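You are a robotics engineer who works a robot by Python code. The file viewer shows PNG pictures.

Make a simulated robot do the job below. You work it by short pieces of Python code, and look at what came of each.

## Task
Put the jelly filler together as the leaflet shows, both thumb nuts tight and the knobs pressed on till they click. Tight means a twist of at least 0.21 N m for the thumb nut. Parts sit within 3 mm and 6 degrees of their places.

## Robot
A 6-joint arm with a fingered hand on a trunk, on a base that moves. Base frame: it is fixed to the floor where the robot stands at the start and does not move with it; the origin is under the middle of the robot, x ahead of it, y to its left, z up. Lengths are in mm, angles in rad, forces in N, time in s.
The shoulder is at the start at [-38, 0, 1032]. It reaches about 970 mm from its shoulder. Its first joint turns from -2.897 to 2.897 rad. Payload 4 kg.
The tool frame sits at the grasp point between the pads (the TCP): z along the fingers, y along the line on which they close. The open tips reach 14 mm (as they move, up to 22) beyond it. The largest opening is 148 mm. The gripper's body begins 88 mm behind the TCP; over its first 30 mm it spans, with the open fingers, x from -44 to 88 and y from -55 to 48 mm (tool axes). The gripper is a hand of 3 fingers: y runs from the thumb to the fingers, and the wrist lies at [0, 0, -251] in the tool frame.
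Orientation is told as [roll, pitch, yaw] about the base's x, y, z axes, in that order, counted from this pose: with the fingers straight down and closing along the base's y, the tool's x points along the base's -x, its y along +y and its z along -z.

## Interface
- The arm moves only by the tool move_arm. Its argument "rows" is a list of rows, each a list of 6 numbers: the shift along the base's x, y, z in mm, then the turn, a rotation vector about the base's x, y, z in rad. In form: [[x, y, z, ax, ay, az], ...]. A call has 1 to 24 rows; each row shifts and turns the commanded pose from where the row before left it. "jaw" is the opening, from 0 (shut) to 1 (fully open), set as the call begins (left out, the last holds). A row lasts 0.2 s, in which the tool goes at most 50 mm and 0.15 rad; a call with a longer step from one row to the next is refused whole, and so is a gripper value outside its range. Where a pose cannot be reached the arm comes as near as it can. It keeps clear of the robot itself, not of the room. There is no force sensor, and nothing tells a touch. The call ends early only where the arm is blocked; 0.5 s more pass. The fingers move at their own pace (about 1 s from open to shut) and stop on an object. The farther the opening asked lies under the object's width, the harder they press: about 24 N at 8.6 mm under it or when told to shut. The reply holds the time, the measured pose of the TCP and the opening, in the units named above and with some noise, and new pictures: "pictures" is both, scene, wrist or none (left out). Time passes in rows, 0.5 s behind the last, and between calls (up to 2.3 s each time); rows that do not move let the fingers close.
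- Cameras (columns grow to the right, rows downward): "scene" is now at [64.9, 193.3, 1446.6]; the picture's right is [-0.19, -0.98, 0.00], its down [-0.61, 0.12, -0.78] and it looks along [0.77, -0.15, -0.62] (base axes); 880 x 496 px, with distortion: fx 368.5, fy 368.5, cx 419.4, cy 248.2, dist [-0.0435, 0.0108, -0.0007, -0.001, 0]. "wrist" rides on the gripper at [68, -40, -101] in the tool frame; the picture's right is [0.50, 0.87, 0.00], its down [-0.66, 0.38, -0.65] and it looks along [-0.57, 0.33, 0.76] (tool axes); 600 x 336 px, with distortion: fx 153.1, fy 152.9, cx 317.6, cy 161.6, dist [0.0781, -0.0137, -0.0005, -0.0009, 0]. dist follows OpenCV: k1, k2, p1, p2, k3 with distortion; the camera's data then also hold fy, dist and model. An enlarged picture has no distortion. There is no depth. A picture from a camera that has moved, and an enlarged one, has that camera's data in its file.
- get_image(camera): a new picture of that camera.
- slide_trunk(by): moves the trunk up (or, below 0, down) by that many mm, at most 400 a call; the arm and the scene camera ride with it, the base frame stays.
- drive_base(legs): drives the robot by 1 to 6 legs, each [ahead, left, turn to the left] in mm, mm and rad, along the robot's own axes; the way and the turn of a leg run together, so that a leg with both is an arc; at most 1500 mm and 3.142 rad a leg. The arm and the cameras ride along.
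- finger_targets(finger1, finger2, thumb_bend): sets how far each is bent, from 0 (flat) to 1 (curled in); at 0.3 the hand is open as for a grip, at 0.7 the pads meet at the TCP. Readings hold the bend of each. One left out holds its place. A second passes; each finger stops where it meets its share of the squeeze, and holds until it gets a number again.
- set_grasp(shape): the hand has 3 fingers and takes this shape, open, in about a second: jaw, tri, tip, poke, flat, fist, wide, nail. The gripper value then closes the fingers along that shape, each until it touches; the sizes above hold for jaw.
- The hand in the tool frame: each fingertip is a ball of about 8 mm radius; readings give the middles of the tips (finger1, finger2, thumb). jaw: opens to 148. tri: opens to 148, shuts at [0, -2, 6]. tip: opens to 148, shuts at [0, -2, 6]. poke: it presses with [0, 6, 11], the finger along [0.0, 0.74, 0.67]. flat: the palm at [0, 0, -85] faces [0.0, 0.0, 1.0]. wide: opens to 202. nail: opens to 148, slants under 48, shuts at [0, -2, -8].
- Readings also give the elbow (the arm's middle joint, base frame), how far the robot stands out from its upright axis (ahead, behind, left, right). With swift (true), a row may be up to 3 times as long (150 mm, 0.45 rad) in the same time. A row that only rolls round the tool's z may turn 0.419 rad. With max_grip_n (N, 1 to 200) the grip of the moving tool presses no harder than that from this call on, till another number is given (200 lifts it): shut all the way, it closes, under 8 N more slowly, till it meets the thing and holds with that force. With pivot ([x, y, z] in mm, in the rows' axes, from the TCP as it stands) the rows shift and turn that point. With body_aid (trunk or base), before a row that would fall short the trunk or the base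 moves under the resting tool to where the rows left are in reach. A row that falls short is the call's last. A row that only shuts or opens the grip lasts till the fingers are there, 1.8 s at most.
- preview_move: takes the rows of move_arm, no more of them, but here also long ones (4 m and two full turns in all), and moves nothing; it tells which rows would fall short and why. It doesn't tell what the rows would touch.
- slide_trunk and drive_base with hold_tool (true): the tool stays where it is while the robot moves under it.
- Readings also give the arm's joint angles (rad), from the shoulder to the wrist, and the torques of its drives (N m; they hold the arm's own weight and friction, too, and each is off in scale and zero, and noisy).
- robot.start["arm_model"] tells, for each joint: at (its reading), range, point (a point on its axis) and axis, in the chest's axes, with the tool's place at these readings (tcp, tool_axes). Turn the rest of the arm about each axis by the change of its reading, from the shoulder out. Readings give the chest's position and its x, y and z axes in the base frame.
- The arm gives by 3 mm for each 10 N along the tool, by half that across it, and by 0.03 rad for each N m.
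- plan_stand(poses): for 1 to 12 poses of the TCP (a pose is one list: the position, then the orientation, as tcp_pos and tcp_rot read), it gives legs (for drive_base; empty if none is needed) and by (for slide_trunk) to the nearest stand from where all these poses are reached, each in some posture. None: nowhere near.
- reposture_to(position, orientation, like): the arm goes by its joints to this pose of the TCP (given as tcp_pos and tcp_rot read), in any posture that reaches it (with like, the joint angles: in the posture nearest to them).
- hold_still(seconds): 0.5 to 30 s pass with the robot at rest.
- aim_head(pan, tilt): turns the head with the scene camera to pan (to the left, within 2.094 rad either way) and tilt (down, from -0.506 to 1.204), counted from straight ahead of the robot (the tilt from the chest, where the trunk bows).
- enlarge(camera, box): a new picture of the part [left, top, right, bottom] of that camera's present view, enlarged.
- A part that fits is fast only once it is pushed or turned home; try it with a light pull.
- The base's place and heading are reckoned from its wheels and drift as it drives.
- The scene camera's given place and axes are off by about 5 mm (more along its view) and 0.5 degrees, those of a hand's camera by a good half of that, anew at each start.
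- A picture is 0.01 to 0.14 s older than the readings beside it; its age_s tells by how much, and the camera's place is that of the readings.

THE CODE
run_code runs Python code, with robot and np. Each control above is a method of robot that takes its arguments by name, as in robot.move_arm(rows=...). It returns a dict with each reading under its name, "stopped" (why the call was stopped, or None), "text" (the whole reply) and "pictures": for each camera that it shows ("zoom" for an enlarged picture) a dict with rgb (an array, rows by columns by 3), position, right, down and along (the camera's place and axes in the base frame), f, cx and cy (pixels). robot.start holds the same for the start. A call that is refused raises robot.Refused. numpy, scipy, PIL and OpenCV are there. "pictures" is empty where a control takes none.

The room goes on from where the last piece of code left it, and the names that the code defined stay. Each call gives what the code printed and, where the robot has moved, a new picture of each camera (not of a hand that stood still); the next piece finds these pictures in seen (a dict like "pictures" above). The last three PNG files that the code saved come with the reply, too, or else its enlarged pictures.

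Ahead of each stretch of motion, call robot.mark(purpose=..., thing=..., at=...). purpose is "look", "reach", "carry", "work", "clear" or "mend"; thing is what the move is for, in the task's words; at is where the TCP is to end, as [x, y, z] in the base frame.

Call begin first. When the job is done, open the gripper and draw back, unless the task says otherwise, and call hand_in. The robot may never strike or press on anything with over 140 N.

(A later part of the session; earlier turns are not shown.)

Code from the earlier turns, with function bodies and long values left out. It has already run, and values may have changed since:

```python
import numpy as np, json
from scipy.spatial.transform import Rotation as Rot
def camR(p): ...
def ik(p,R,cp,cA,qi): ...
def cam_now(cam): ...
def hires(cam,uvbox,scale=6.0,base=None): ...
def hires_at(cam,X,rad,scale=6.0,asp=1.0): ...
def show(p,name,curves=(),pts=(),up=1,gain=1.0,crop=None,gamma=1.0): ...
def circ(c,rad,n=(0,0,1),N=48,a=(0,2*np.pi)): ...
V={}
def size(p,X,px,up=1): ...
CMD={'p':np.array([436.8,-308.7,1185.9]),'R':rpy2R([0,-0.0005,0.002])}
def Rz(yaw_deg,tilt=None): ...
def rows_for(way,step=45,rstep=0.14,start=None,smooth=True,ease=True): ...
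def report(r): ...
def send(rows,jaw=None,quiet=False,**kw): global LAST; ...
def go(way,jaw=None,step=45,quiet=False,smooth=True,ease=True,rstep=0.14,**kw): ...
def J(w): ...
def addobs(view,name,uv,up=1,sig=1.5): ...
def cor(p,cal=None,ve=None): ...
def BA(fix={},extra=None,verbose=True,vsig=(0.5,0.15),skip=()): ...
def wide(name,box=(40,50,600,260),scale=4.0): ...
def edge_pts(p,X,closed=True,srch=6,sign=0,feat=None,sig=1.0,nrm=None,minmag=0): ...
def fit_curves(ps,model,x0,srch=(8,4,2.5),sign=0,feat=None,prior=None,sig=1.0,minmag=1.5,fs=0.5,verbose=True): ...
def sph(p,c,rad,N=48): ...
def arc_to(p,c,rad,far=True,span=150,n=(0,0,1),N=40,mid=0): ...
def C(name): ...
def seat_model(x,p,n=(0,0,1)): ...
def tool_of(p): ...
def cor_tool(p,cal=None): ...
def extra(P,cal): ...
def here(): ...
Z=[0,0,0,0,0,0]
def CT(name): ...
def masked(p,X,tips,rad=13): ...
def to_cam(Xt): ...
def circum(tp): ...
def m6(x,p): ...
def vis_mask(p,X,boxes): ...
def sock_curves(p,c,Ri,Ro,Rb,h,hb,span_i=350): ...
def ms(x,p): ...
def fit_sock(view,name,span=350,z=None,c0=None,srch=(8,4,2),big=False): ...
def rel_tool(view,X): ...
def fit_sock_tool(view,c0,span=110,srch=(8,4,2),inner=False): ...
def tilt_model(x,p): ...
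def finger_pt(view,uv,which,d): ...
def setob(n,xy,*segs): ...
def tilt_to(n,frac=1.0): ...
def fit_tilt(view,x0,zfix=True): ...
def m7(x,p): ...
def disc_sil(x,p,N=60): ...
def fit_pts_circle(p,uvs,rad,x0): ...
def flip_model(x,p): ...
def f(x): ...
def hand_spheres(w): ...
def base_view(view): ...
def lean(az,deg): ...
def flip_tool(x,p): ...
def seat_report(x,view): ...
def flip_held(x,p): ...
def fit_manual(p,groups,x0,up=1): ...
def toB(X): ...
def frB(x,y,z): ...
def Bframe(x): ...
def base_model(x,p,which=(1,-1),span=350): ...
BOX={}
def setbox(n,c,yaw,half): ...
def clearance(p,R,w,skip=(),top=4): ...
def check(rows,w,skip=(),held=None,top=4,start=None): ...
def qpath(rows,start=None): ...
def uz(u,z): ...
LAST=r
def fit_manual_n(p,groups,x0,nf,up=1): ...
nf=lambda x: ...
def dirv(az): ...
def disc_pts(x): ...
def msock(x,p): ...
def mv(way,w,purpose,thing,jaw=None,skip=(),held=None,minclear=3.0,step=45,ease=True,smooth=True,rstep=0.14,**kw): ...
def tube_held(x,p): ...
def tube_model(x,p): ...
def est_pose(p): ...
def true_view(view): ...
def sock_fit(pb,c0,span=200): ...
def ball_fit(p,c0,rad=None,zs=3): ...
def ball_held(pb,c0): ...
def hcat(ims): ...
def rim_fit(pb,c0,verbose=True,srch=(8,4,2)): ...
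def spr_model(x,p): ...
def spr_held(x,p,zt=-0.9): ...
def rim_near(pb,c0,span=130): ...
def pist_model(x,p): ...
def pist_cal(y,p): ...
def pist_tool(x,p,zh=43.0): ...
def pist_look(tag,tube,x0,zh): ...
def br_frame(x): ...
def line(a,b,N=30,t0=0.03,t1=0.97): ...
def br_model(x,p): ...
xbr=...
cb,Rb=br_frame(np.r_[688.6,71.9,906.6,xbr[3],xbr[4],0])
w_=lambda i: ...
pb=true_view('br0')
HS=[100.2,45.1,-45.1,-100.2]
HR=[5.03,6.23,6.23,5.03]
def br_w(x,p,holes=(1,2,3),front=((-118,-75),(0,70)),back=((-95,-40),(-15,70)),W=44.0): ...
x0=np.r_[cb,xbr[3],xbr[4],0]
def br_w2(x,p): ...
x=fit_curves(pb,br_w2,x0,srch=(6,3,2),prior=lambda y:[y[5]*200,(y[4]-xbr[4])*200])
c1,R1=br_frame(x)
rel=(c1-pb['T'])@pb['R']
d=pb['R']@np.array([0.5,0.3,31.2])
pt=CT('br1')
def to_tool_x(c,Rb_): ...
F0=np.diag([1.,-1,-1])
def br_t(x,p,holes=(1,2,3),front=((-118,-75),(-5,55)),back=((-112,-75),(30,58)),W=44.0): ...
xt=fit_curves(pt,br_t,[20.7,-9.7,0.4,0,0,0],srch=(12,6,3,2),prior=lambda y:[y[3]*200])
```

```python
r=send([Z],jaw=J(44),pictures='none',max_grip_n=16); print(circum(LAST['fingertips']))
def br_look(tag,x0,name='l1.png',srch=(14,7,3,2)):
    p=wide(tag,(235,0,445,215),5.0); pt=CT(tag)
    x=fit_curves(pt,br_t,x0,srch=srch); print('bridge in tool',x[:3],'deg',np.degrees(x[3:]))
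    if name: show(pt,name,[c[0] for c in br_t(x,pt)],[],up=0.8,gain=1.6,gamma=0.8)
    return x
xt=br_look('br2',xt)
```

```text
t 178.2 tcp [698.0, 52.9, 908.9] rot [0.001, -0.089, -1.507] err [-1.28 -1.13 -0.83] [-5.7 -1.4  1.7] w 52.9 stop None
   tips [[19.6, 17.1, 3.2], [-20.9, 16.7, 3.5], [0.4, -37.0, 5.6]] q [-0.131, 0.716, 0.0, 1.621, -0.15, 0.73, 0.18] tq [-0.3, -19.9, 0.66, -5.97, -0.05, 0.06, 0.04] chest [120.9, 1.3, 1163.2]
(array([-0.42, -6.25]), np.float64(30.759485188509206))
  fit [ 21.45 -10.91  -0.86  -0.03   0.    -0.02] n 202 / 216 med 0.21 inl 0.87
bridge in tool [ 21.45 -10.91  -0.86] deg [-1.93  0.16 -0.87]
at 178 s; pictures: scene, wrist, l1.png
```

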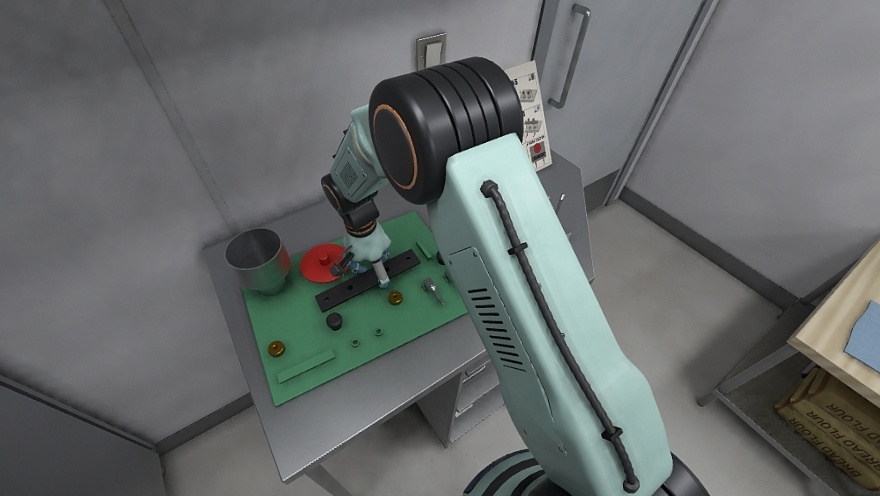

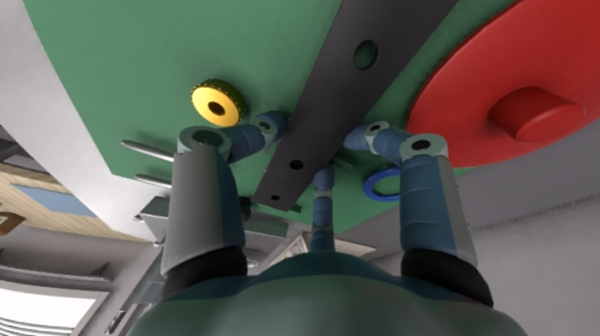

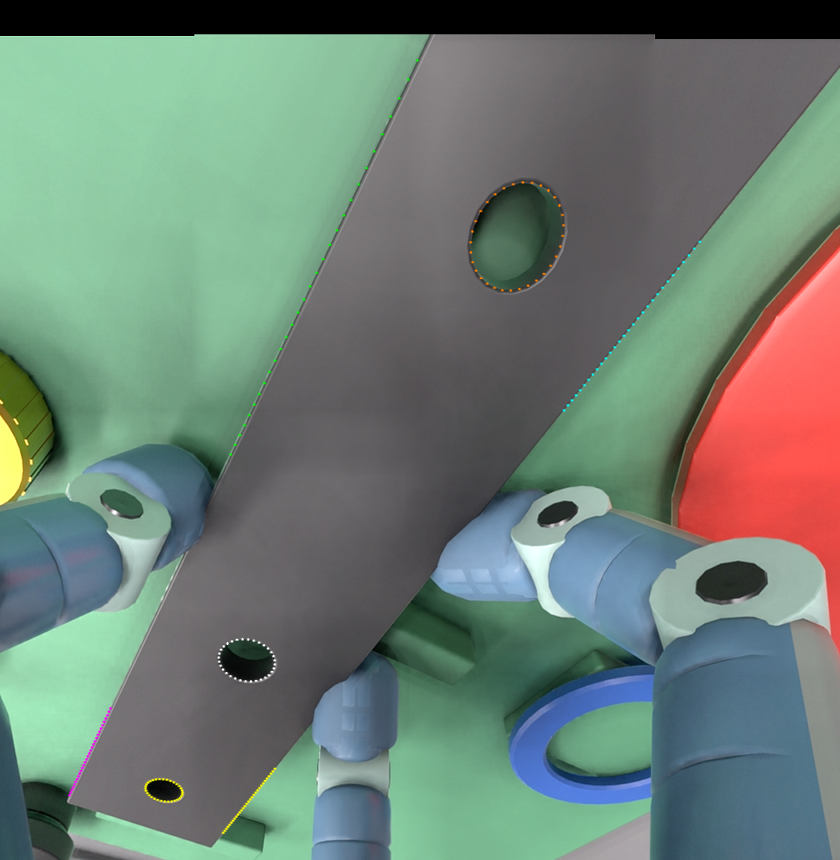

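```python
BOX.pop('bridge')
Rl=Rz(-84)
r=mv([(CMD['p']+[0,0,10],None,7),(CMD['p']+[-3,-8,75],Rl,22)],55,'carry','bridge',skip=('gbar','mat'),minclear=2)
xt=br_look('br3',xt)
```

```text
clear: [(8.7, 'table', 'f1', 0), (16.2, 'lid', 'f1', 0), (18.6, 'nutR', 'th', 0), (40.7, 'gasket', 'f2', 0)]
t 179.8 tcp [695.8, 45.2, 983.9] rot [0.0, 0.0, -1.463] err [-0.48 -0.83 -0.83] [ 0.  -0.   3.1] w 51.5 stop None
   tips [[20.9, 14.8, 4.1], [-22.3, 15.3, 3.5], [-0.1, -38.7, 6.1]] q [-0.077, 0.578, 0.0, 1.62, -0.009, 0.859, -0.024] tq [-0.29, -18.3, 0.67, -6.55, 0.04, -0.04, 0.06] chest [120.8, 1.3, 1163.2]
  fit [ 21.6  -12.91   0.5   -0.04  -0.01  -0.01] n 190 / 216 med 0.14 inl 0.91
bridge in tool [ 21.6  -12.91   0.5 ] deg [-2.14 -0.59 -0.74]
at 180 s; pictures: scene, wrist, l1.png
```

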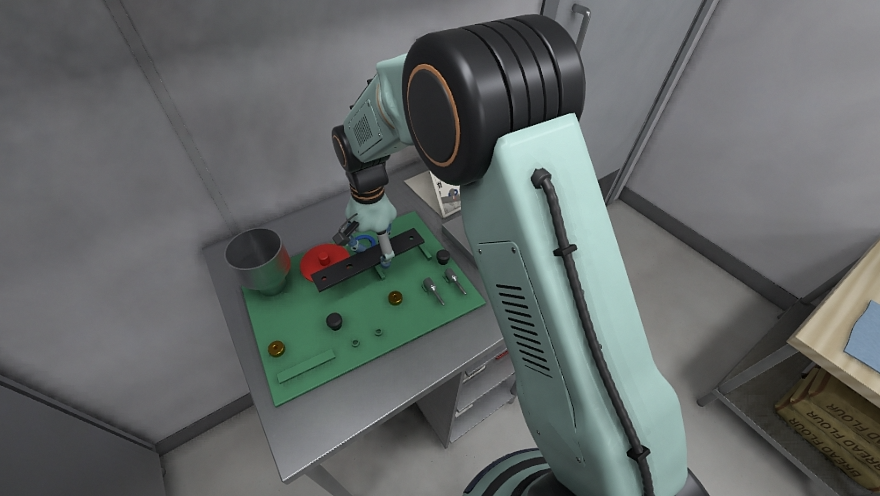

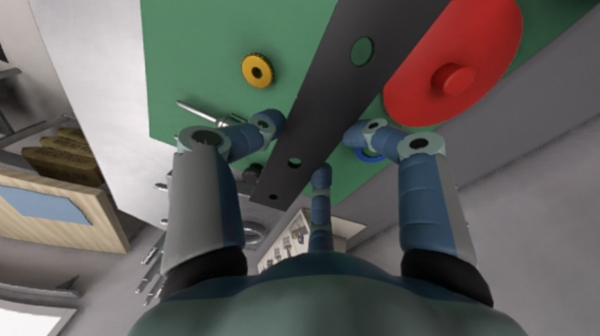

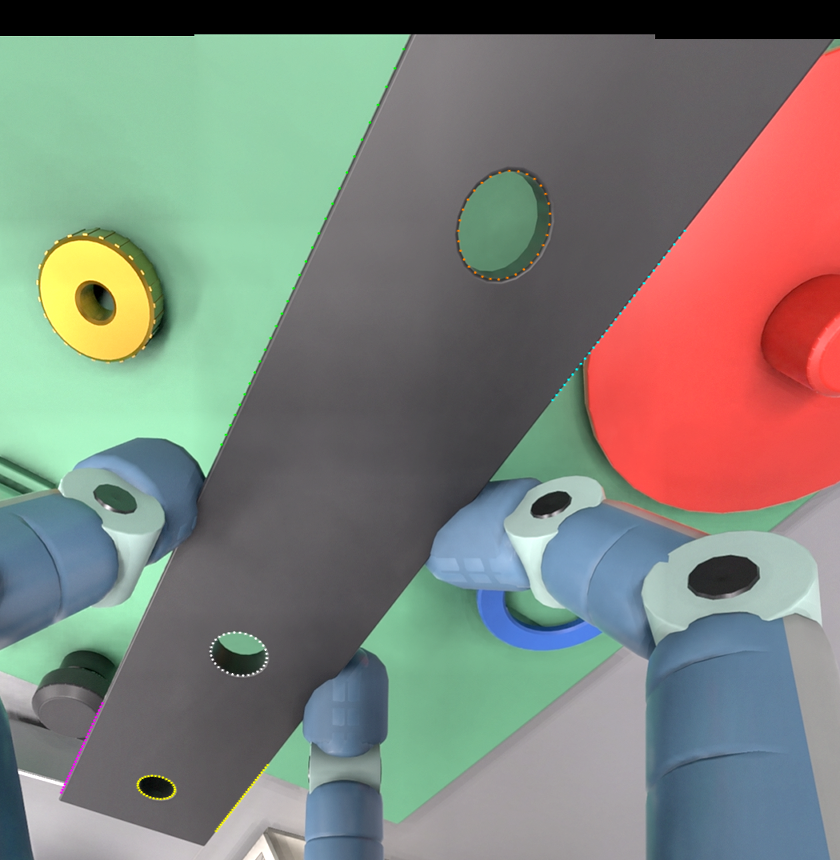

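```python
YAW=97.9; BC=np.array([628.5,-294.6])
def br_target(xt,ztop,yaw=YAW,c=None):
    Rbt=Rot.from_rotvec(xt[3:6]).as_matrix()@F0; Rd=Rot.from_euler('z',yaw,degrees=True).as_matrix(); R=Rd@Rbt.T
    return np.r_[BC if c is None else c,ztop]-R@xt[:3],R
tg,Rt=br_target(xt,1047.0); tg+=np.array([-0.6,1.7,0]); print(tg)
way=[([685,-25,1052],None,35),([655,-240,1066],Rt,45),(tg+[1,8,10],Rt,28),(tg,Rt,10)]
rows=rows_for(way)
# the bridge's own clearance over the posts
P=CMD['p'].copy();Rr=CMD['R'].copy(); w=99
for rw in rows:
    P=P+rw[:3]; Rr=Rot.from_rotvec(rw[3:]).as_matrix()@Rr; c=P+Rr@xt[:3]
    for pp,zt in (((615,-195.6),1017),((622,-250),1034),((635,-339),1034)):
        if abs(pp[1]-c[1])<135: w=min(w,c[2]-8-zt)
print('bridge over posts',w)
r=mv(way,55,'carry','bridge',minclear=3)
xt=br_look('br4',xt,'l1.png')
p=hires_at('scene',[[615,-195.6,1050],[615,-195.6,911],[642,-394,1050],[642,-394,911]],35); V['br4s']=p; pc=C('br4s'); pb=true_view('br4')
cB=pb['T']+pb['R']@xt[:3]; RB=pb['R']@Rot.from_rotvec(xt[3:]).as_matrix()@F0; print(cB,np.degrees(Rot.from_matrix(RB).as_euler('ZYX')))
show(pc,'l2.png',[circ(cB+RB[:,0]*HS[k],HR[k]) for k in range(4)],up=1.8,gain=1.4,gamma=0.85)
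```

```text
[ 643.4  -312.72 1046.8 ]
bridge over posts 5.0
clear: [(16.9, 'prodL', 'th', 8), (17.7, 'prodR', 'f2', 12), (32.7, 'rodL', 'th', 7), (41.2, 'tubeR', 'f2', 12)]
t 182.7 tcp [643.6, -314.6, 1047.4] rot [-0.042, 0.01, -1.445] err [ 0.2  -1.88  0.6 ] [-0.6  4.6  1.1] w 51.8 stop None
   tips [[22.3, 13.9, 3.8], [-22.7, 14.3, 4.5], [-0.1, -38.7, 6.1]] q [0.576, 0.628, 0.0, 1.344, 0.031, 1.136, -0.714] tq [0.57, -20.05, 0.81, -7.14, -0.19, 0.03, 0.08] chest [121.0, 1.2, 1163.2]
  fit [ 21.71 -13.07   0.63  -0.03  -0.02  -0.02] n 193 / 216 med 0.13 inl 0.87
bridge in tool [ 21.71 -13.07   0.63] deg [-1.89 -0.94 -1.04]
[ 627.64 -294.34 1047.62] [98.26  0.34  0.51]
at 183 s; pictures: scene, wrist, l1.png, l2.png
```

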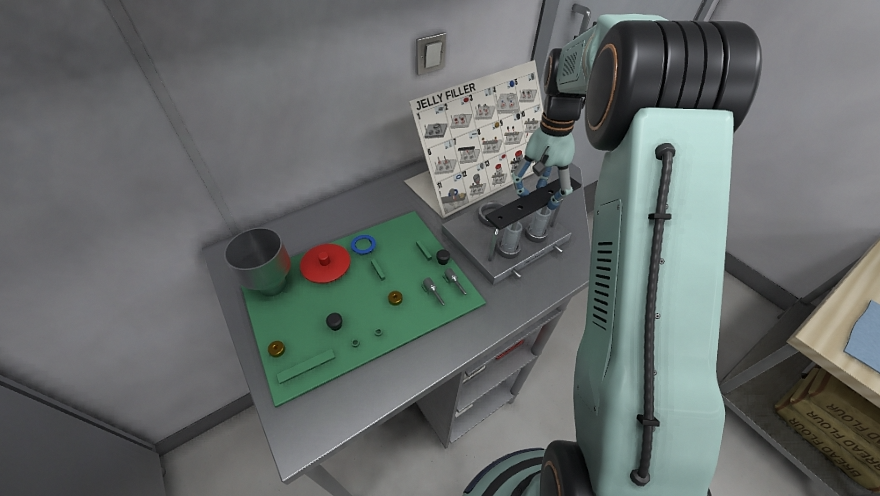

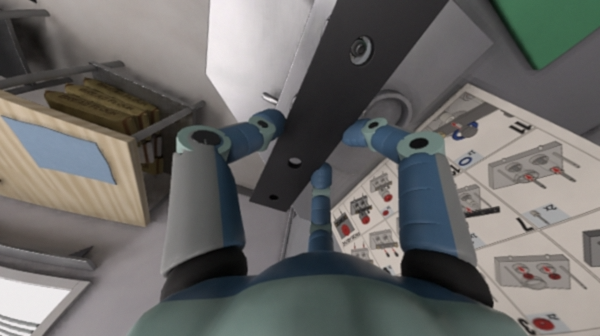

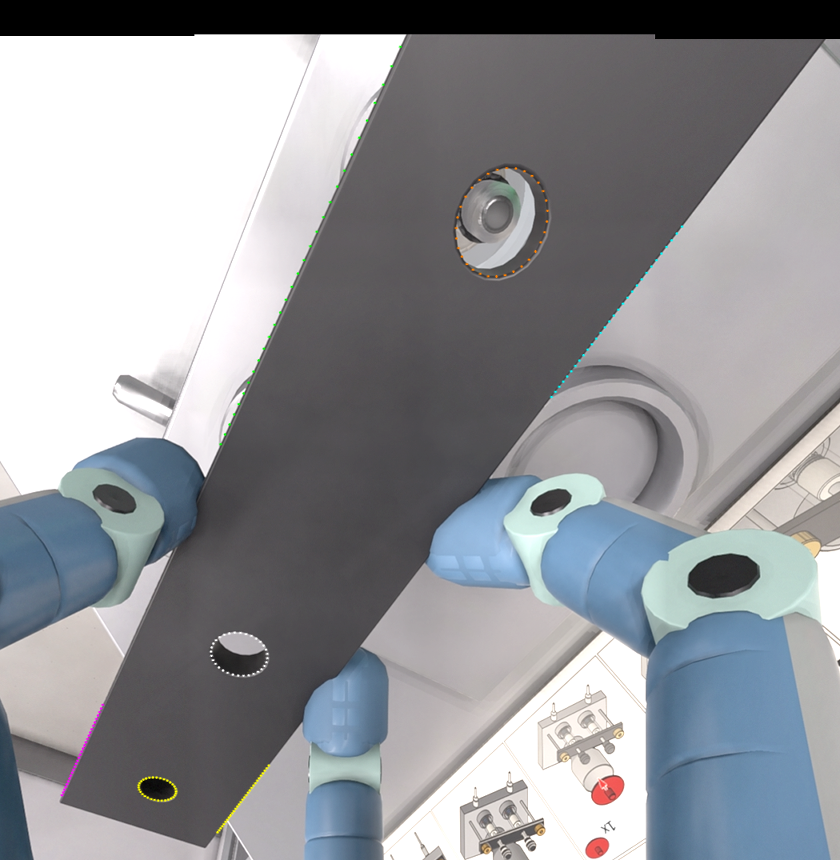

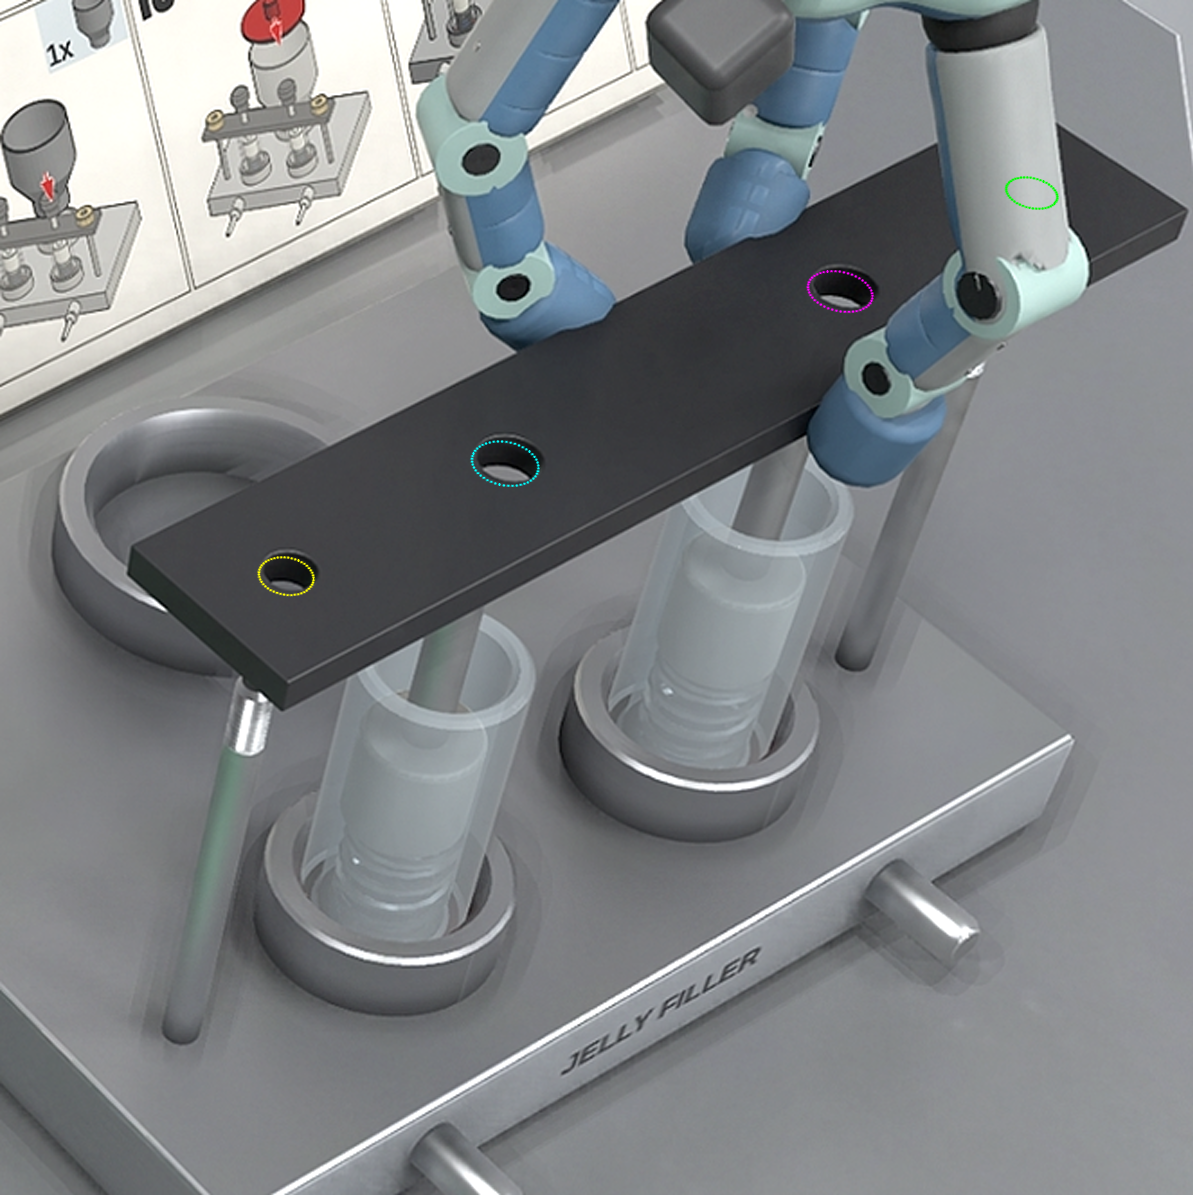

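```python
def sil(p,c,rad,z0,z1,N=24,c1=None):
    d=np.array(c[:2])-p['position'][:2]; d/=np.linalg.norm(d); n=np.array([-d[1],d[0]]); c1=c if c1 is None else c1
    return [(line(np.r_[np.array(c[:2])+s*rad*n,z0],np.r_[np.array(c1[:2])+s*rad*n,z1],N,0,1),{'closed':False}) for s in (-1,1)]
def base_s(x,p,zl=995,zr=990):
    c=np.array(x[:2]); u=np.array([np.cos(x[2]),np.sin(x[2])]); out=[]
    for s,zt in ((100,zl),(-100,zr)):
        q=c+u*s; out+=sil(p,q,x[3],918,zt); out.append((arc_to(p,np.r_[q,x[4]],x[3],False,130,N=12),{}))
    for s in (45,-45): out.append((arc_to(p,np.r_[c+u*s,x[4]],x[5],False,120,N=30),{}))
    return out
xB=fit_curves(pc,base_s,[628.5,-294.6,np.radians(97.9),4,911.5,27.1],srch=(5,3,2),prior=lambda y:[(y[4]-911.5)*0.5],fs=0.7); print('scene base',xB[:2],np.degrees(xB[2]))
def br_s(x,p):
    c,Rb=br_frame(x); P=lambda u,v,w: c+Rb@np.array([u,v,w]); o={'closed':False}; W=44;out=[]
    out.append((line(P(20,-W/2,-0.3),P(118,-W/2,-0.3),40),o)); out.append((line(P(10,W/2,-7.7),P(118,W/2,-7.7),40),o))
    out.append((line(P(120,-W/2,-7.7),P(120,W/2,-7.7),20),o)); out.append((line(P(-120,-W/2+12,-0.3),P(-120,W/2,-0.3),14),o)); out.append((line(P(-118,W/2,-7.7),P(-92,W/2,-7.7),14),o))
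    for k in (0,1,2): out.append((circ(P(HS[k],0,0),HR[k],Rb[:,2],N=32),{}))
    return out
e=Rot.from_matrix(RB).as_euler('ZYX')
def scene_bridge(pc,cB,RB):
    e=Rot.from_matrix(RB).as_euler('ZYX')
    y=fit_curves(pc,lambda y,p:br_s(np.r_[y[:2],cB[2],y[2],y[3],e[2]],p),np.r_[cB[:2],e[0],e[1]],srch=(6,3,2),prior=lambda y:[(y[3]-e[1])*300]); return np.r_[y[:2],cB[2],y[2],y[3],e[2]]
xs_=scene_bridge(pc,cB,RB); print('scene bridge',xs_[:3],np.degrees(xs_[3:]))
show(pc,'l2.png',[c[0] for c in base_s(xB,pc)+br_s(xs_,pc)],up=1.6,gain=1.4,gamma=0.85)
# the left pin through its hole
def pin_m(x,p): return [(circ([x[0],x[1],1033.2],x[2],N=32),{})]
xp=fit_curves(pb,pin_m,[622,-250,2.4],srch=(14,6,3)); print('pin L',xp,'hole',cB+RB[:,0]*HS[1]-RB[:,2]*8)
u=np.array([np.cos(np.radians(YAW)),np.sin(np.radians(YAW)),0]); v=np.array([u[1],-u[0],0])
def edge_m(x,p):
    u=np.array([np.cos(x[1]),np.sin(x[1]),0]); v=np.array([u[1],-u[0],0]); c=np.r_[BC,911.3]+v*(-45+x[0])
    return [(line(c+u*(-35),c+u*62,50),{'closed':False})]
xe=fit_curves(pb,edge_m,[0,np.radians(YAW)],srch=(8,4,2)); print('front edge off',xe[0],np.degrees(xe[1]))
show(pb,'l1.png',[c[0] for c in pin_m(xp,pb)+edge_m(xe,pb)]+[circ(np.r_[BC,929.8]+u*s,27.1,N=120) for s in (45,-45)]+[circ(cB+RB[:,0]*HS[1]-RB[:,2]*8,6.2)],up=1,gain=1.1,crop=(100,0,1000,750))
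```

```text
fit [ 627.27 -293.3     1.71    3.98  914.5    26.56] n 174 / 180 med 0.15 inl 0.97
scene base [ 627.27 -293.3 ] 98.10258412195893
  fit [ 628.52 -296.15    1.71    0.01] n 214 / 224 med 0.27 inl 0.96
scene bridge [ 628.52 -296.15 1047.62] [98.09  0.58  0.51]
  fit [ 623.03 -249.44    2.64] n 23 / 32 med 0.75 inl 0.61
pin L [ 623.03 -249.44    2.64] hole [ 621.1  -249.77 1039.36]
  fit [1.43 1.72] n 50 / 50 med 0.13 inl 1.0
front edge off 1.4262861208040134 98.30370426776074
at 183 s; pictures: l2.png, l1.png
```

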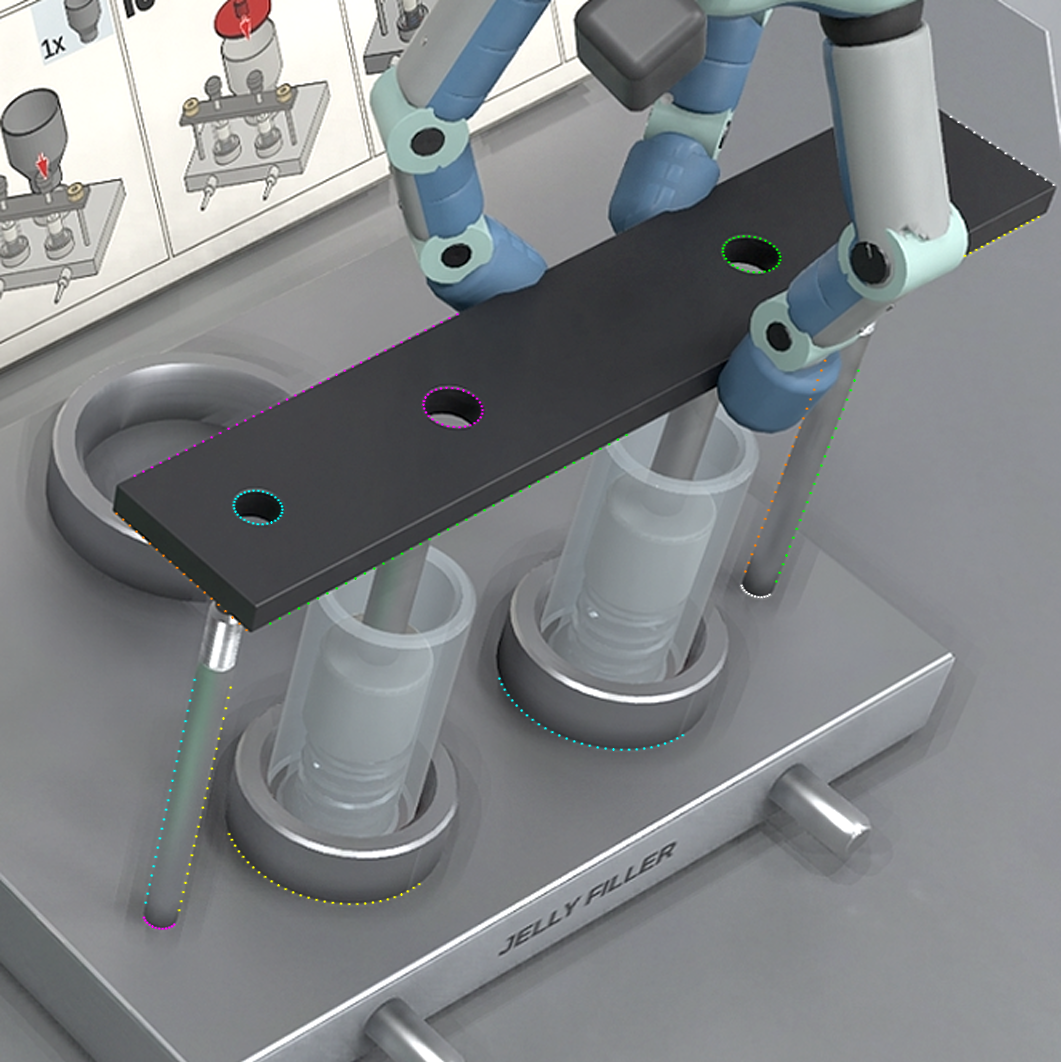

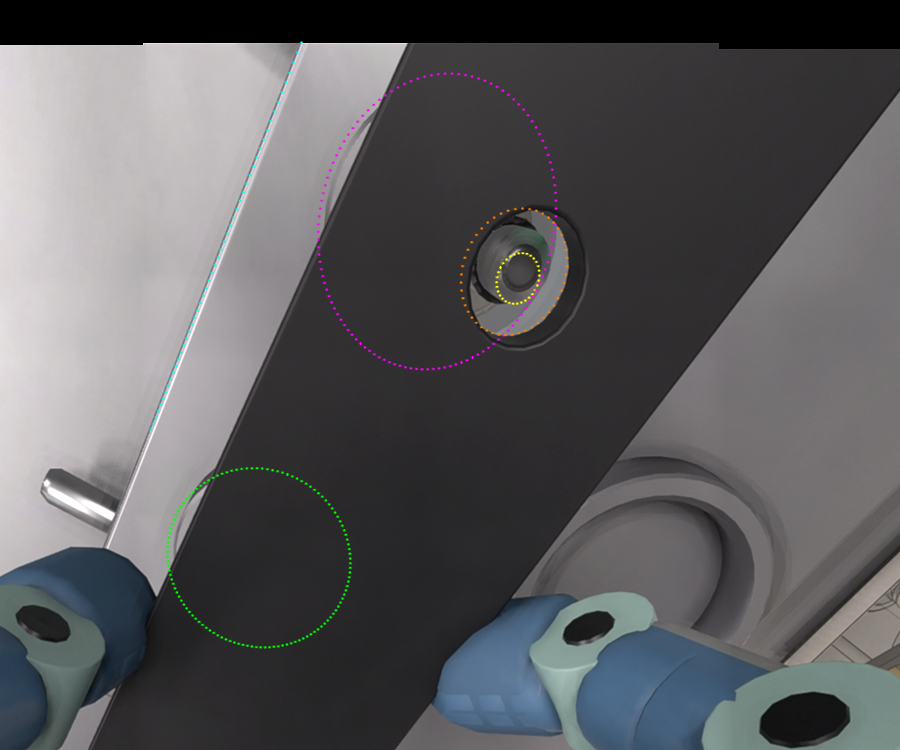

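```python
r=mv([(CMD['p']+[1.3,-0.2,-4],None,5),(CMD['p']+[1.3,-0.2,-15],None,5)],55,'carry','bridge',minclear=3,smooth=False,ease=False)
def br_both(tag,xt):
    xt=br_look(tag,xt,None,srch=(8,4,2))
    p=hires_at('scene',[[615,-195.6,1050],[615,-195.6,911],[642,-394,1050],[642,-394,911]],35); V[tag+'s']=p; pc=C(tag+'s'); pb=true_view(tag)
    cB=pb['T']+pb['R']@xt[:3]; RB=pb['R']@Rot.from_rotvec(xt[3:]).as_matrix()@F0; print('wrist bridge',cB,np.degrees(Rot.from_matrix(RB).as_euler('ZYX')))
    zt=min(995,cB[2]-40)
    xB=fit_curves(pc,lambda y,p:base_s(np.r_[y,3.98,913.0,26.56],p,zt,zt),[628.2,-294.4,np.radians(98.1)],srch=(5,3,2),fs=0.7,verbose=False)
    xs_=scene_bridge(pc,cB,RB); n=np.array([0.776,0.63])
    print('scene base',xB[:2],np.degrees(xB[2]),'bridge',xs_[:3],np.degrees(xs_[3:]),'lateral base-bridge',(xB[:2]-xs_[:2])@n)
    xe=fit_curves(pb,edge_m,[1,np.radians(98.1)],srch=(8,4,2),verbose=False); print('edge: v offset base-bridge',xe[0]+(BC-cB[:2])@v[:2],np.degrees(xe[1]))
    show(pc,'l2.png',[],up=1.6,gain=1.4,gamma=0.85)
    show(pb,'l1.png',[circ(cB+RB[:,0]*HS[k],HR[k]) for k in (1,2,3)],up=0.9,gain=1.2)
    return xt
xt=br_both('br5',xt)
```

```text
clear: [(17.8, 'prodR', 'f2', 0), (27.4, 'tubeR', 'f2', 3), (30.4, 'prodL', 'f1', 3), (35.3, 'tubeL', 'f1', 3)]
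t 183.7 tcp [647.1, -313.8, 1031.3] rot [-0.042, 0.01, -1.445] err [ 2.4  -0.88 -0.5 ] [-0.6  4.6  1.1] w 51.8 stop None
   tips [[22.3, 13.9, 3.8], [-22.7, 14.3, 4.5], [-0.1, -38.7, 6.1]] q [0.574, 0.649, 0.0, 1.353, 0.031, 1.105, -0.71] tq [0.87, -19.43, 0.43, -6.95, -0.06, 0.0, 0.05] chest [121.0, 1.2, 1163.2]
  fit [ 21.76 -13.08   0.57  -0.03  -0.02  -0.02] n 195 / 216 med 0.11 inl 0.88
bridge in tool [ 21.76 -13.08   0.57] deg [-1.74 -0.94 -1.04]
wrist bridge [ 630.14 -294.31 1031.65] [98.22  0.37  0.65]
  fit [ 630.59 -296.65    1.71    0.01] n 201 / 224 med 0.19 inl 0.99
scene base [ 628.1  -294.16] 98.06206568873004 bridge [ 630.59 -296.65 1031.65] [98.06  0.68  0.65] lateral base-bridge -0.3618505017942307
edge: v offset base-bridge 0.45882316006329793 98.23701832782737
at 184 s; pictures: scene, wrist, l2.png, l1.png
```

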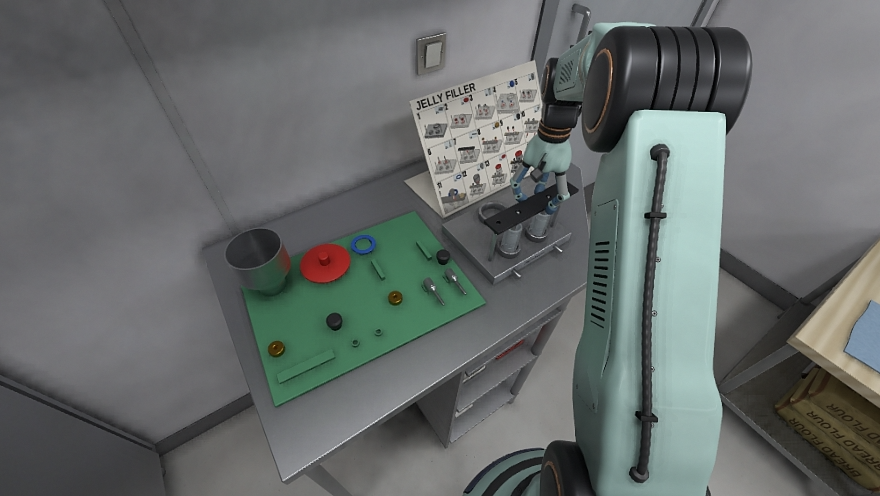

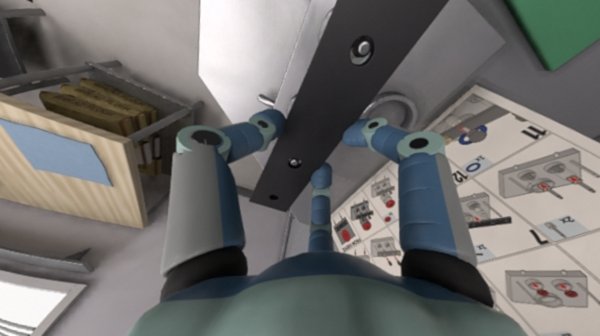

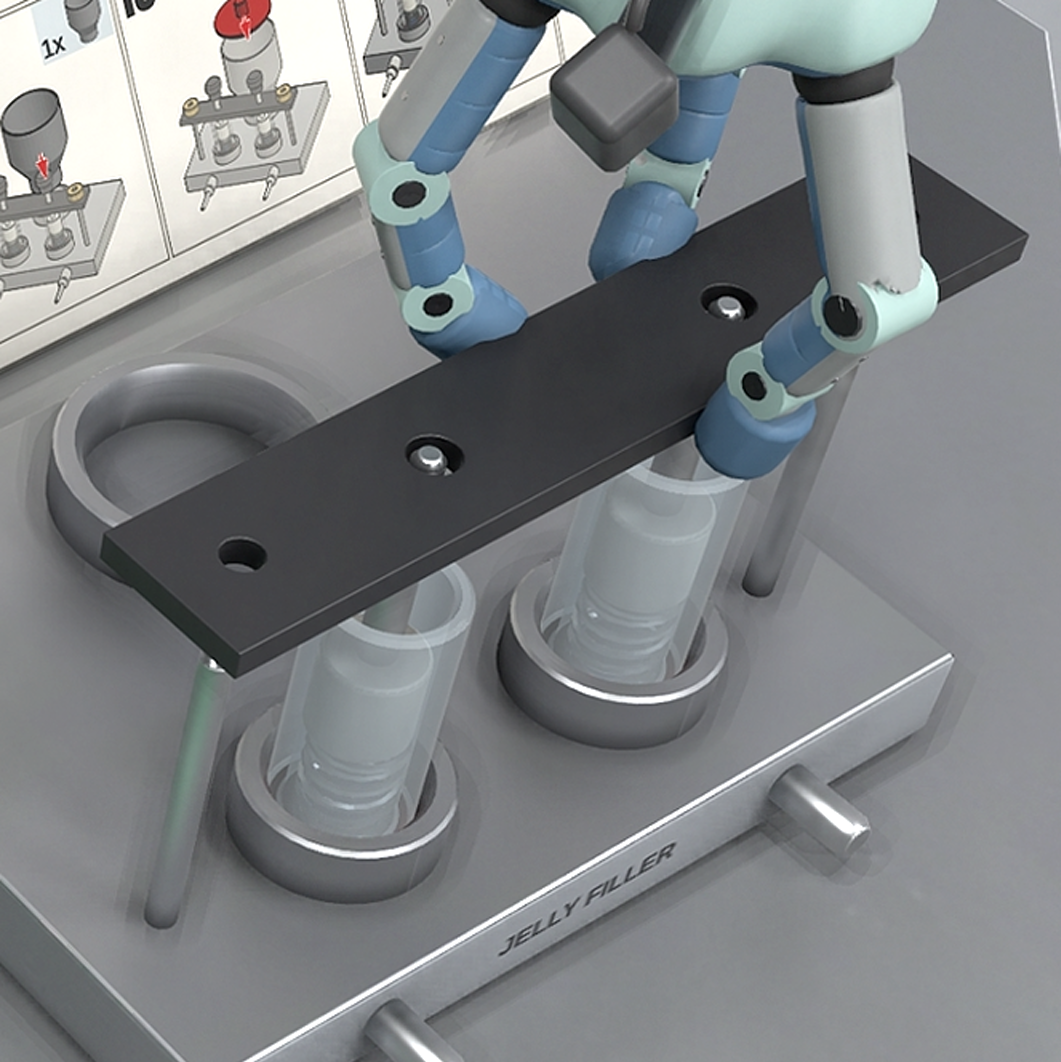

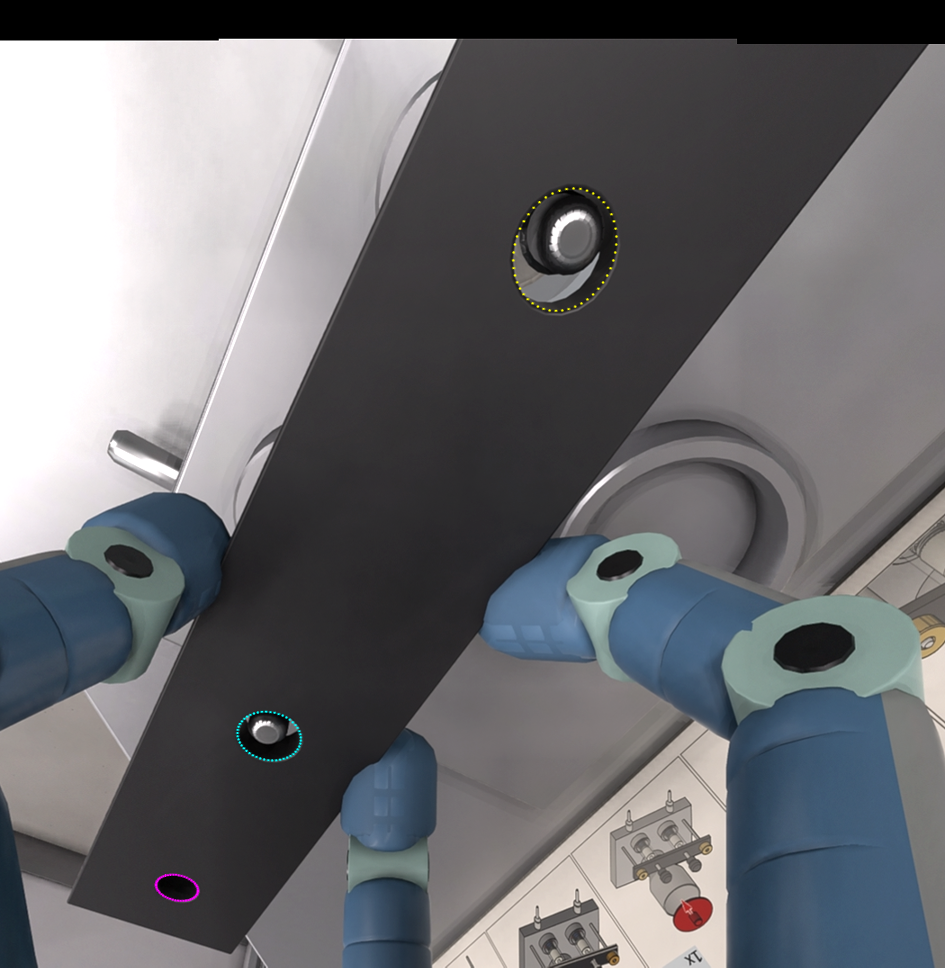

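```python
r=mv([(CMD['p']+[-0.4,0.3,-3],None,3),(CMD['p']+[-0.4,0.3,-15],None,4)],55,'carry','bridge',minclear=3,smooth=False,ease=False)
xt=br_both('br6',xt)
```

```text
clear: [(14.1, 'tubeR', 'f2', 4), (17.7, 'prodR', 'f2', 1), (24.6, 'tubeL', 'f1', 4), (29.5, 'prodL', 'f1', 2)]
t 185.2 tcp [643.9, -313.1, 1016.2] rot [-0.042, 0.01, -1.445] err [-0.4  -0.48 -0.6 ] [-0.6  4.6  1.1] w 52.0 stop None
   tips [[22.3, 13.9, 3.8], [-22.7, 14.3, 4.5], [-0.1, -38.7, 6.1]] q [0.572, 0.663, 0.0, 1.375, 0.033, 1.068, -0.712] tq [0.55, -19.89, 0.5, -7.37, -0.3, 0.29, 0.14] chest [121.0, 1.3, 1163.2]
  fit [ 21.69 -13.3    0.62  -0.03  -0.01  -0.02] n 176 / 216 med 0.07 inl 0.89
bridge in tool [ 21.69 -13.3    0.62] deg [-1.87 -0.71 -0.89]
wrist bridge [ 628.07 -293.39 1016.6 ] [98.12  0.13  0.47]
  fit [ 628.2  -295.15    1.71    0.01] n 201 / 224 med 0.32 inl 0.95
scene base [ 628.19 -294.3 ] 98.04113167838231 bridge [ 628.2  -295.15 1016.6 ] [97.95  0.38  0.47] lateral base-bridge 0.5336763865241696
edge: v offset base-bridge 1.9889146299541776 98.23508949497788
at 185 s; pictures: scene, wrist, l2.png, l1.png
```

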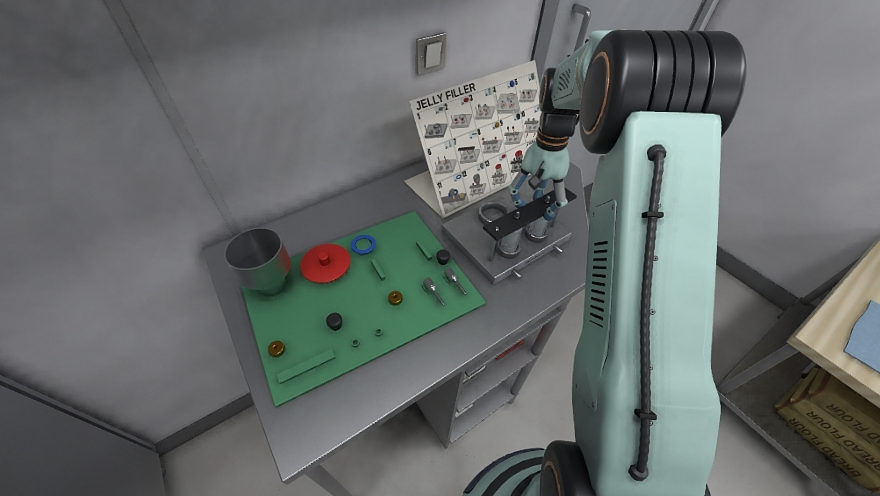

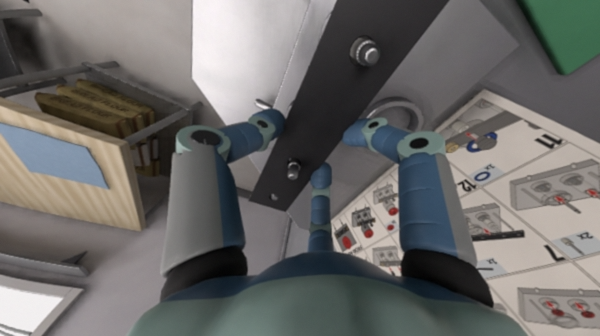

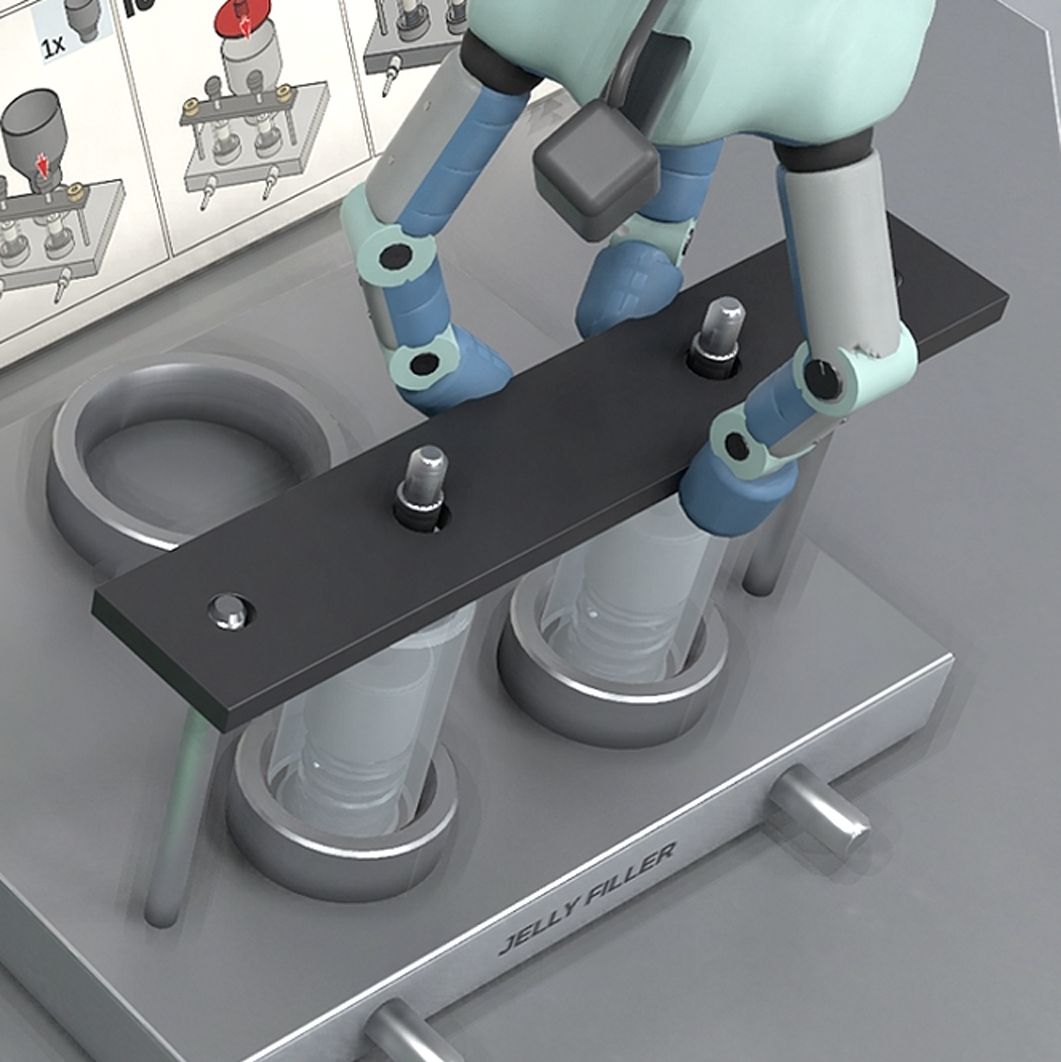

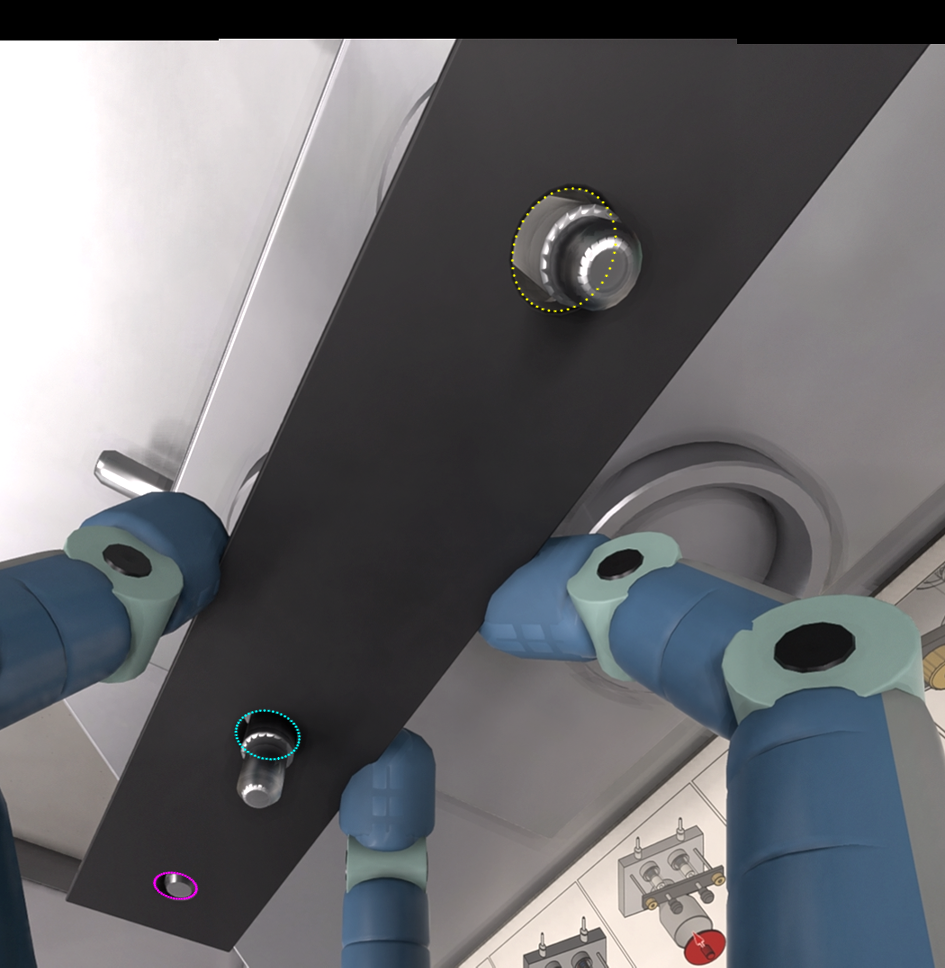

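```python
r=mv([(CMD['p']+[0.6,0,-16.5],None,5)],55,'carry','bridge',skip=('tubeL','tubeR'),minclear=3,smooth=False,ease=False)
xt=br_both('br7',xt)
```

```text
clear: [(17.8, 'prodR', 'f2', 0), (29.6, 'prodL', 'f1', 0), (37.2, 'rodR', 'f2', 3), (55.2, 'sockR', 'f2', 3)]
t 186.5 tcp [644.6, -314.2, 1000.9] rot [-0.039, 0.01, -1.445] err [-0.3  -1.58  0.6 ] [-0.2  1.6  1. ] w 52.3 stop None
   tips [[22.3, 13.9, 3.8], [-22.7, 14.3, 4.5], [-0.1, -38.7, 6.1]] q [0.571, 0.684, 0.0, 1.386, 0.031, 1.037, -0.71] tq [0.64, -19.11, 0.53, -7.03, -0.09, -0.03, 0.07] chest [120.9, 1.2, 1163.2]
  fit [ 21.7  -13.29   0.62  -0.03  -0.01  -0.01] n 168 / 216 med 0.08 inl 0.91
bridge in tool [ 21.7  -13.29   0.62] deg [-1.81 -0.84 -0.8 ]
wrist bridge [ 628.3  -294.01 1001.03] [98.    0.3   0.54]
  fit [ 628.9  -295.43    1.71    0.01] n 178 / 224 med 0.26 inl 0.96
scene base [ 628.17 -294.45] 98.04503537252278 bridge [ 628.9  -295.43 1001.03] [97.83  0.53  0.54] lateral base-bridge 0.052650711704785
edge: v offset base-bridge 1.1386561913540265 98.17204433123338
at 186 s; pictures: scene, wrist, l2.png, l1.png
```

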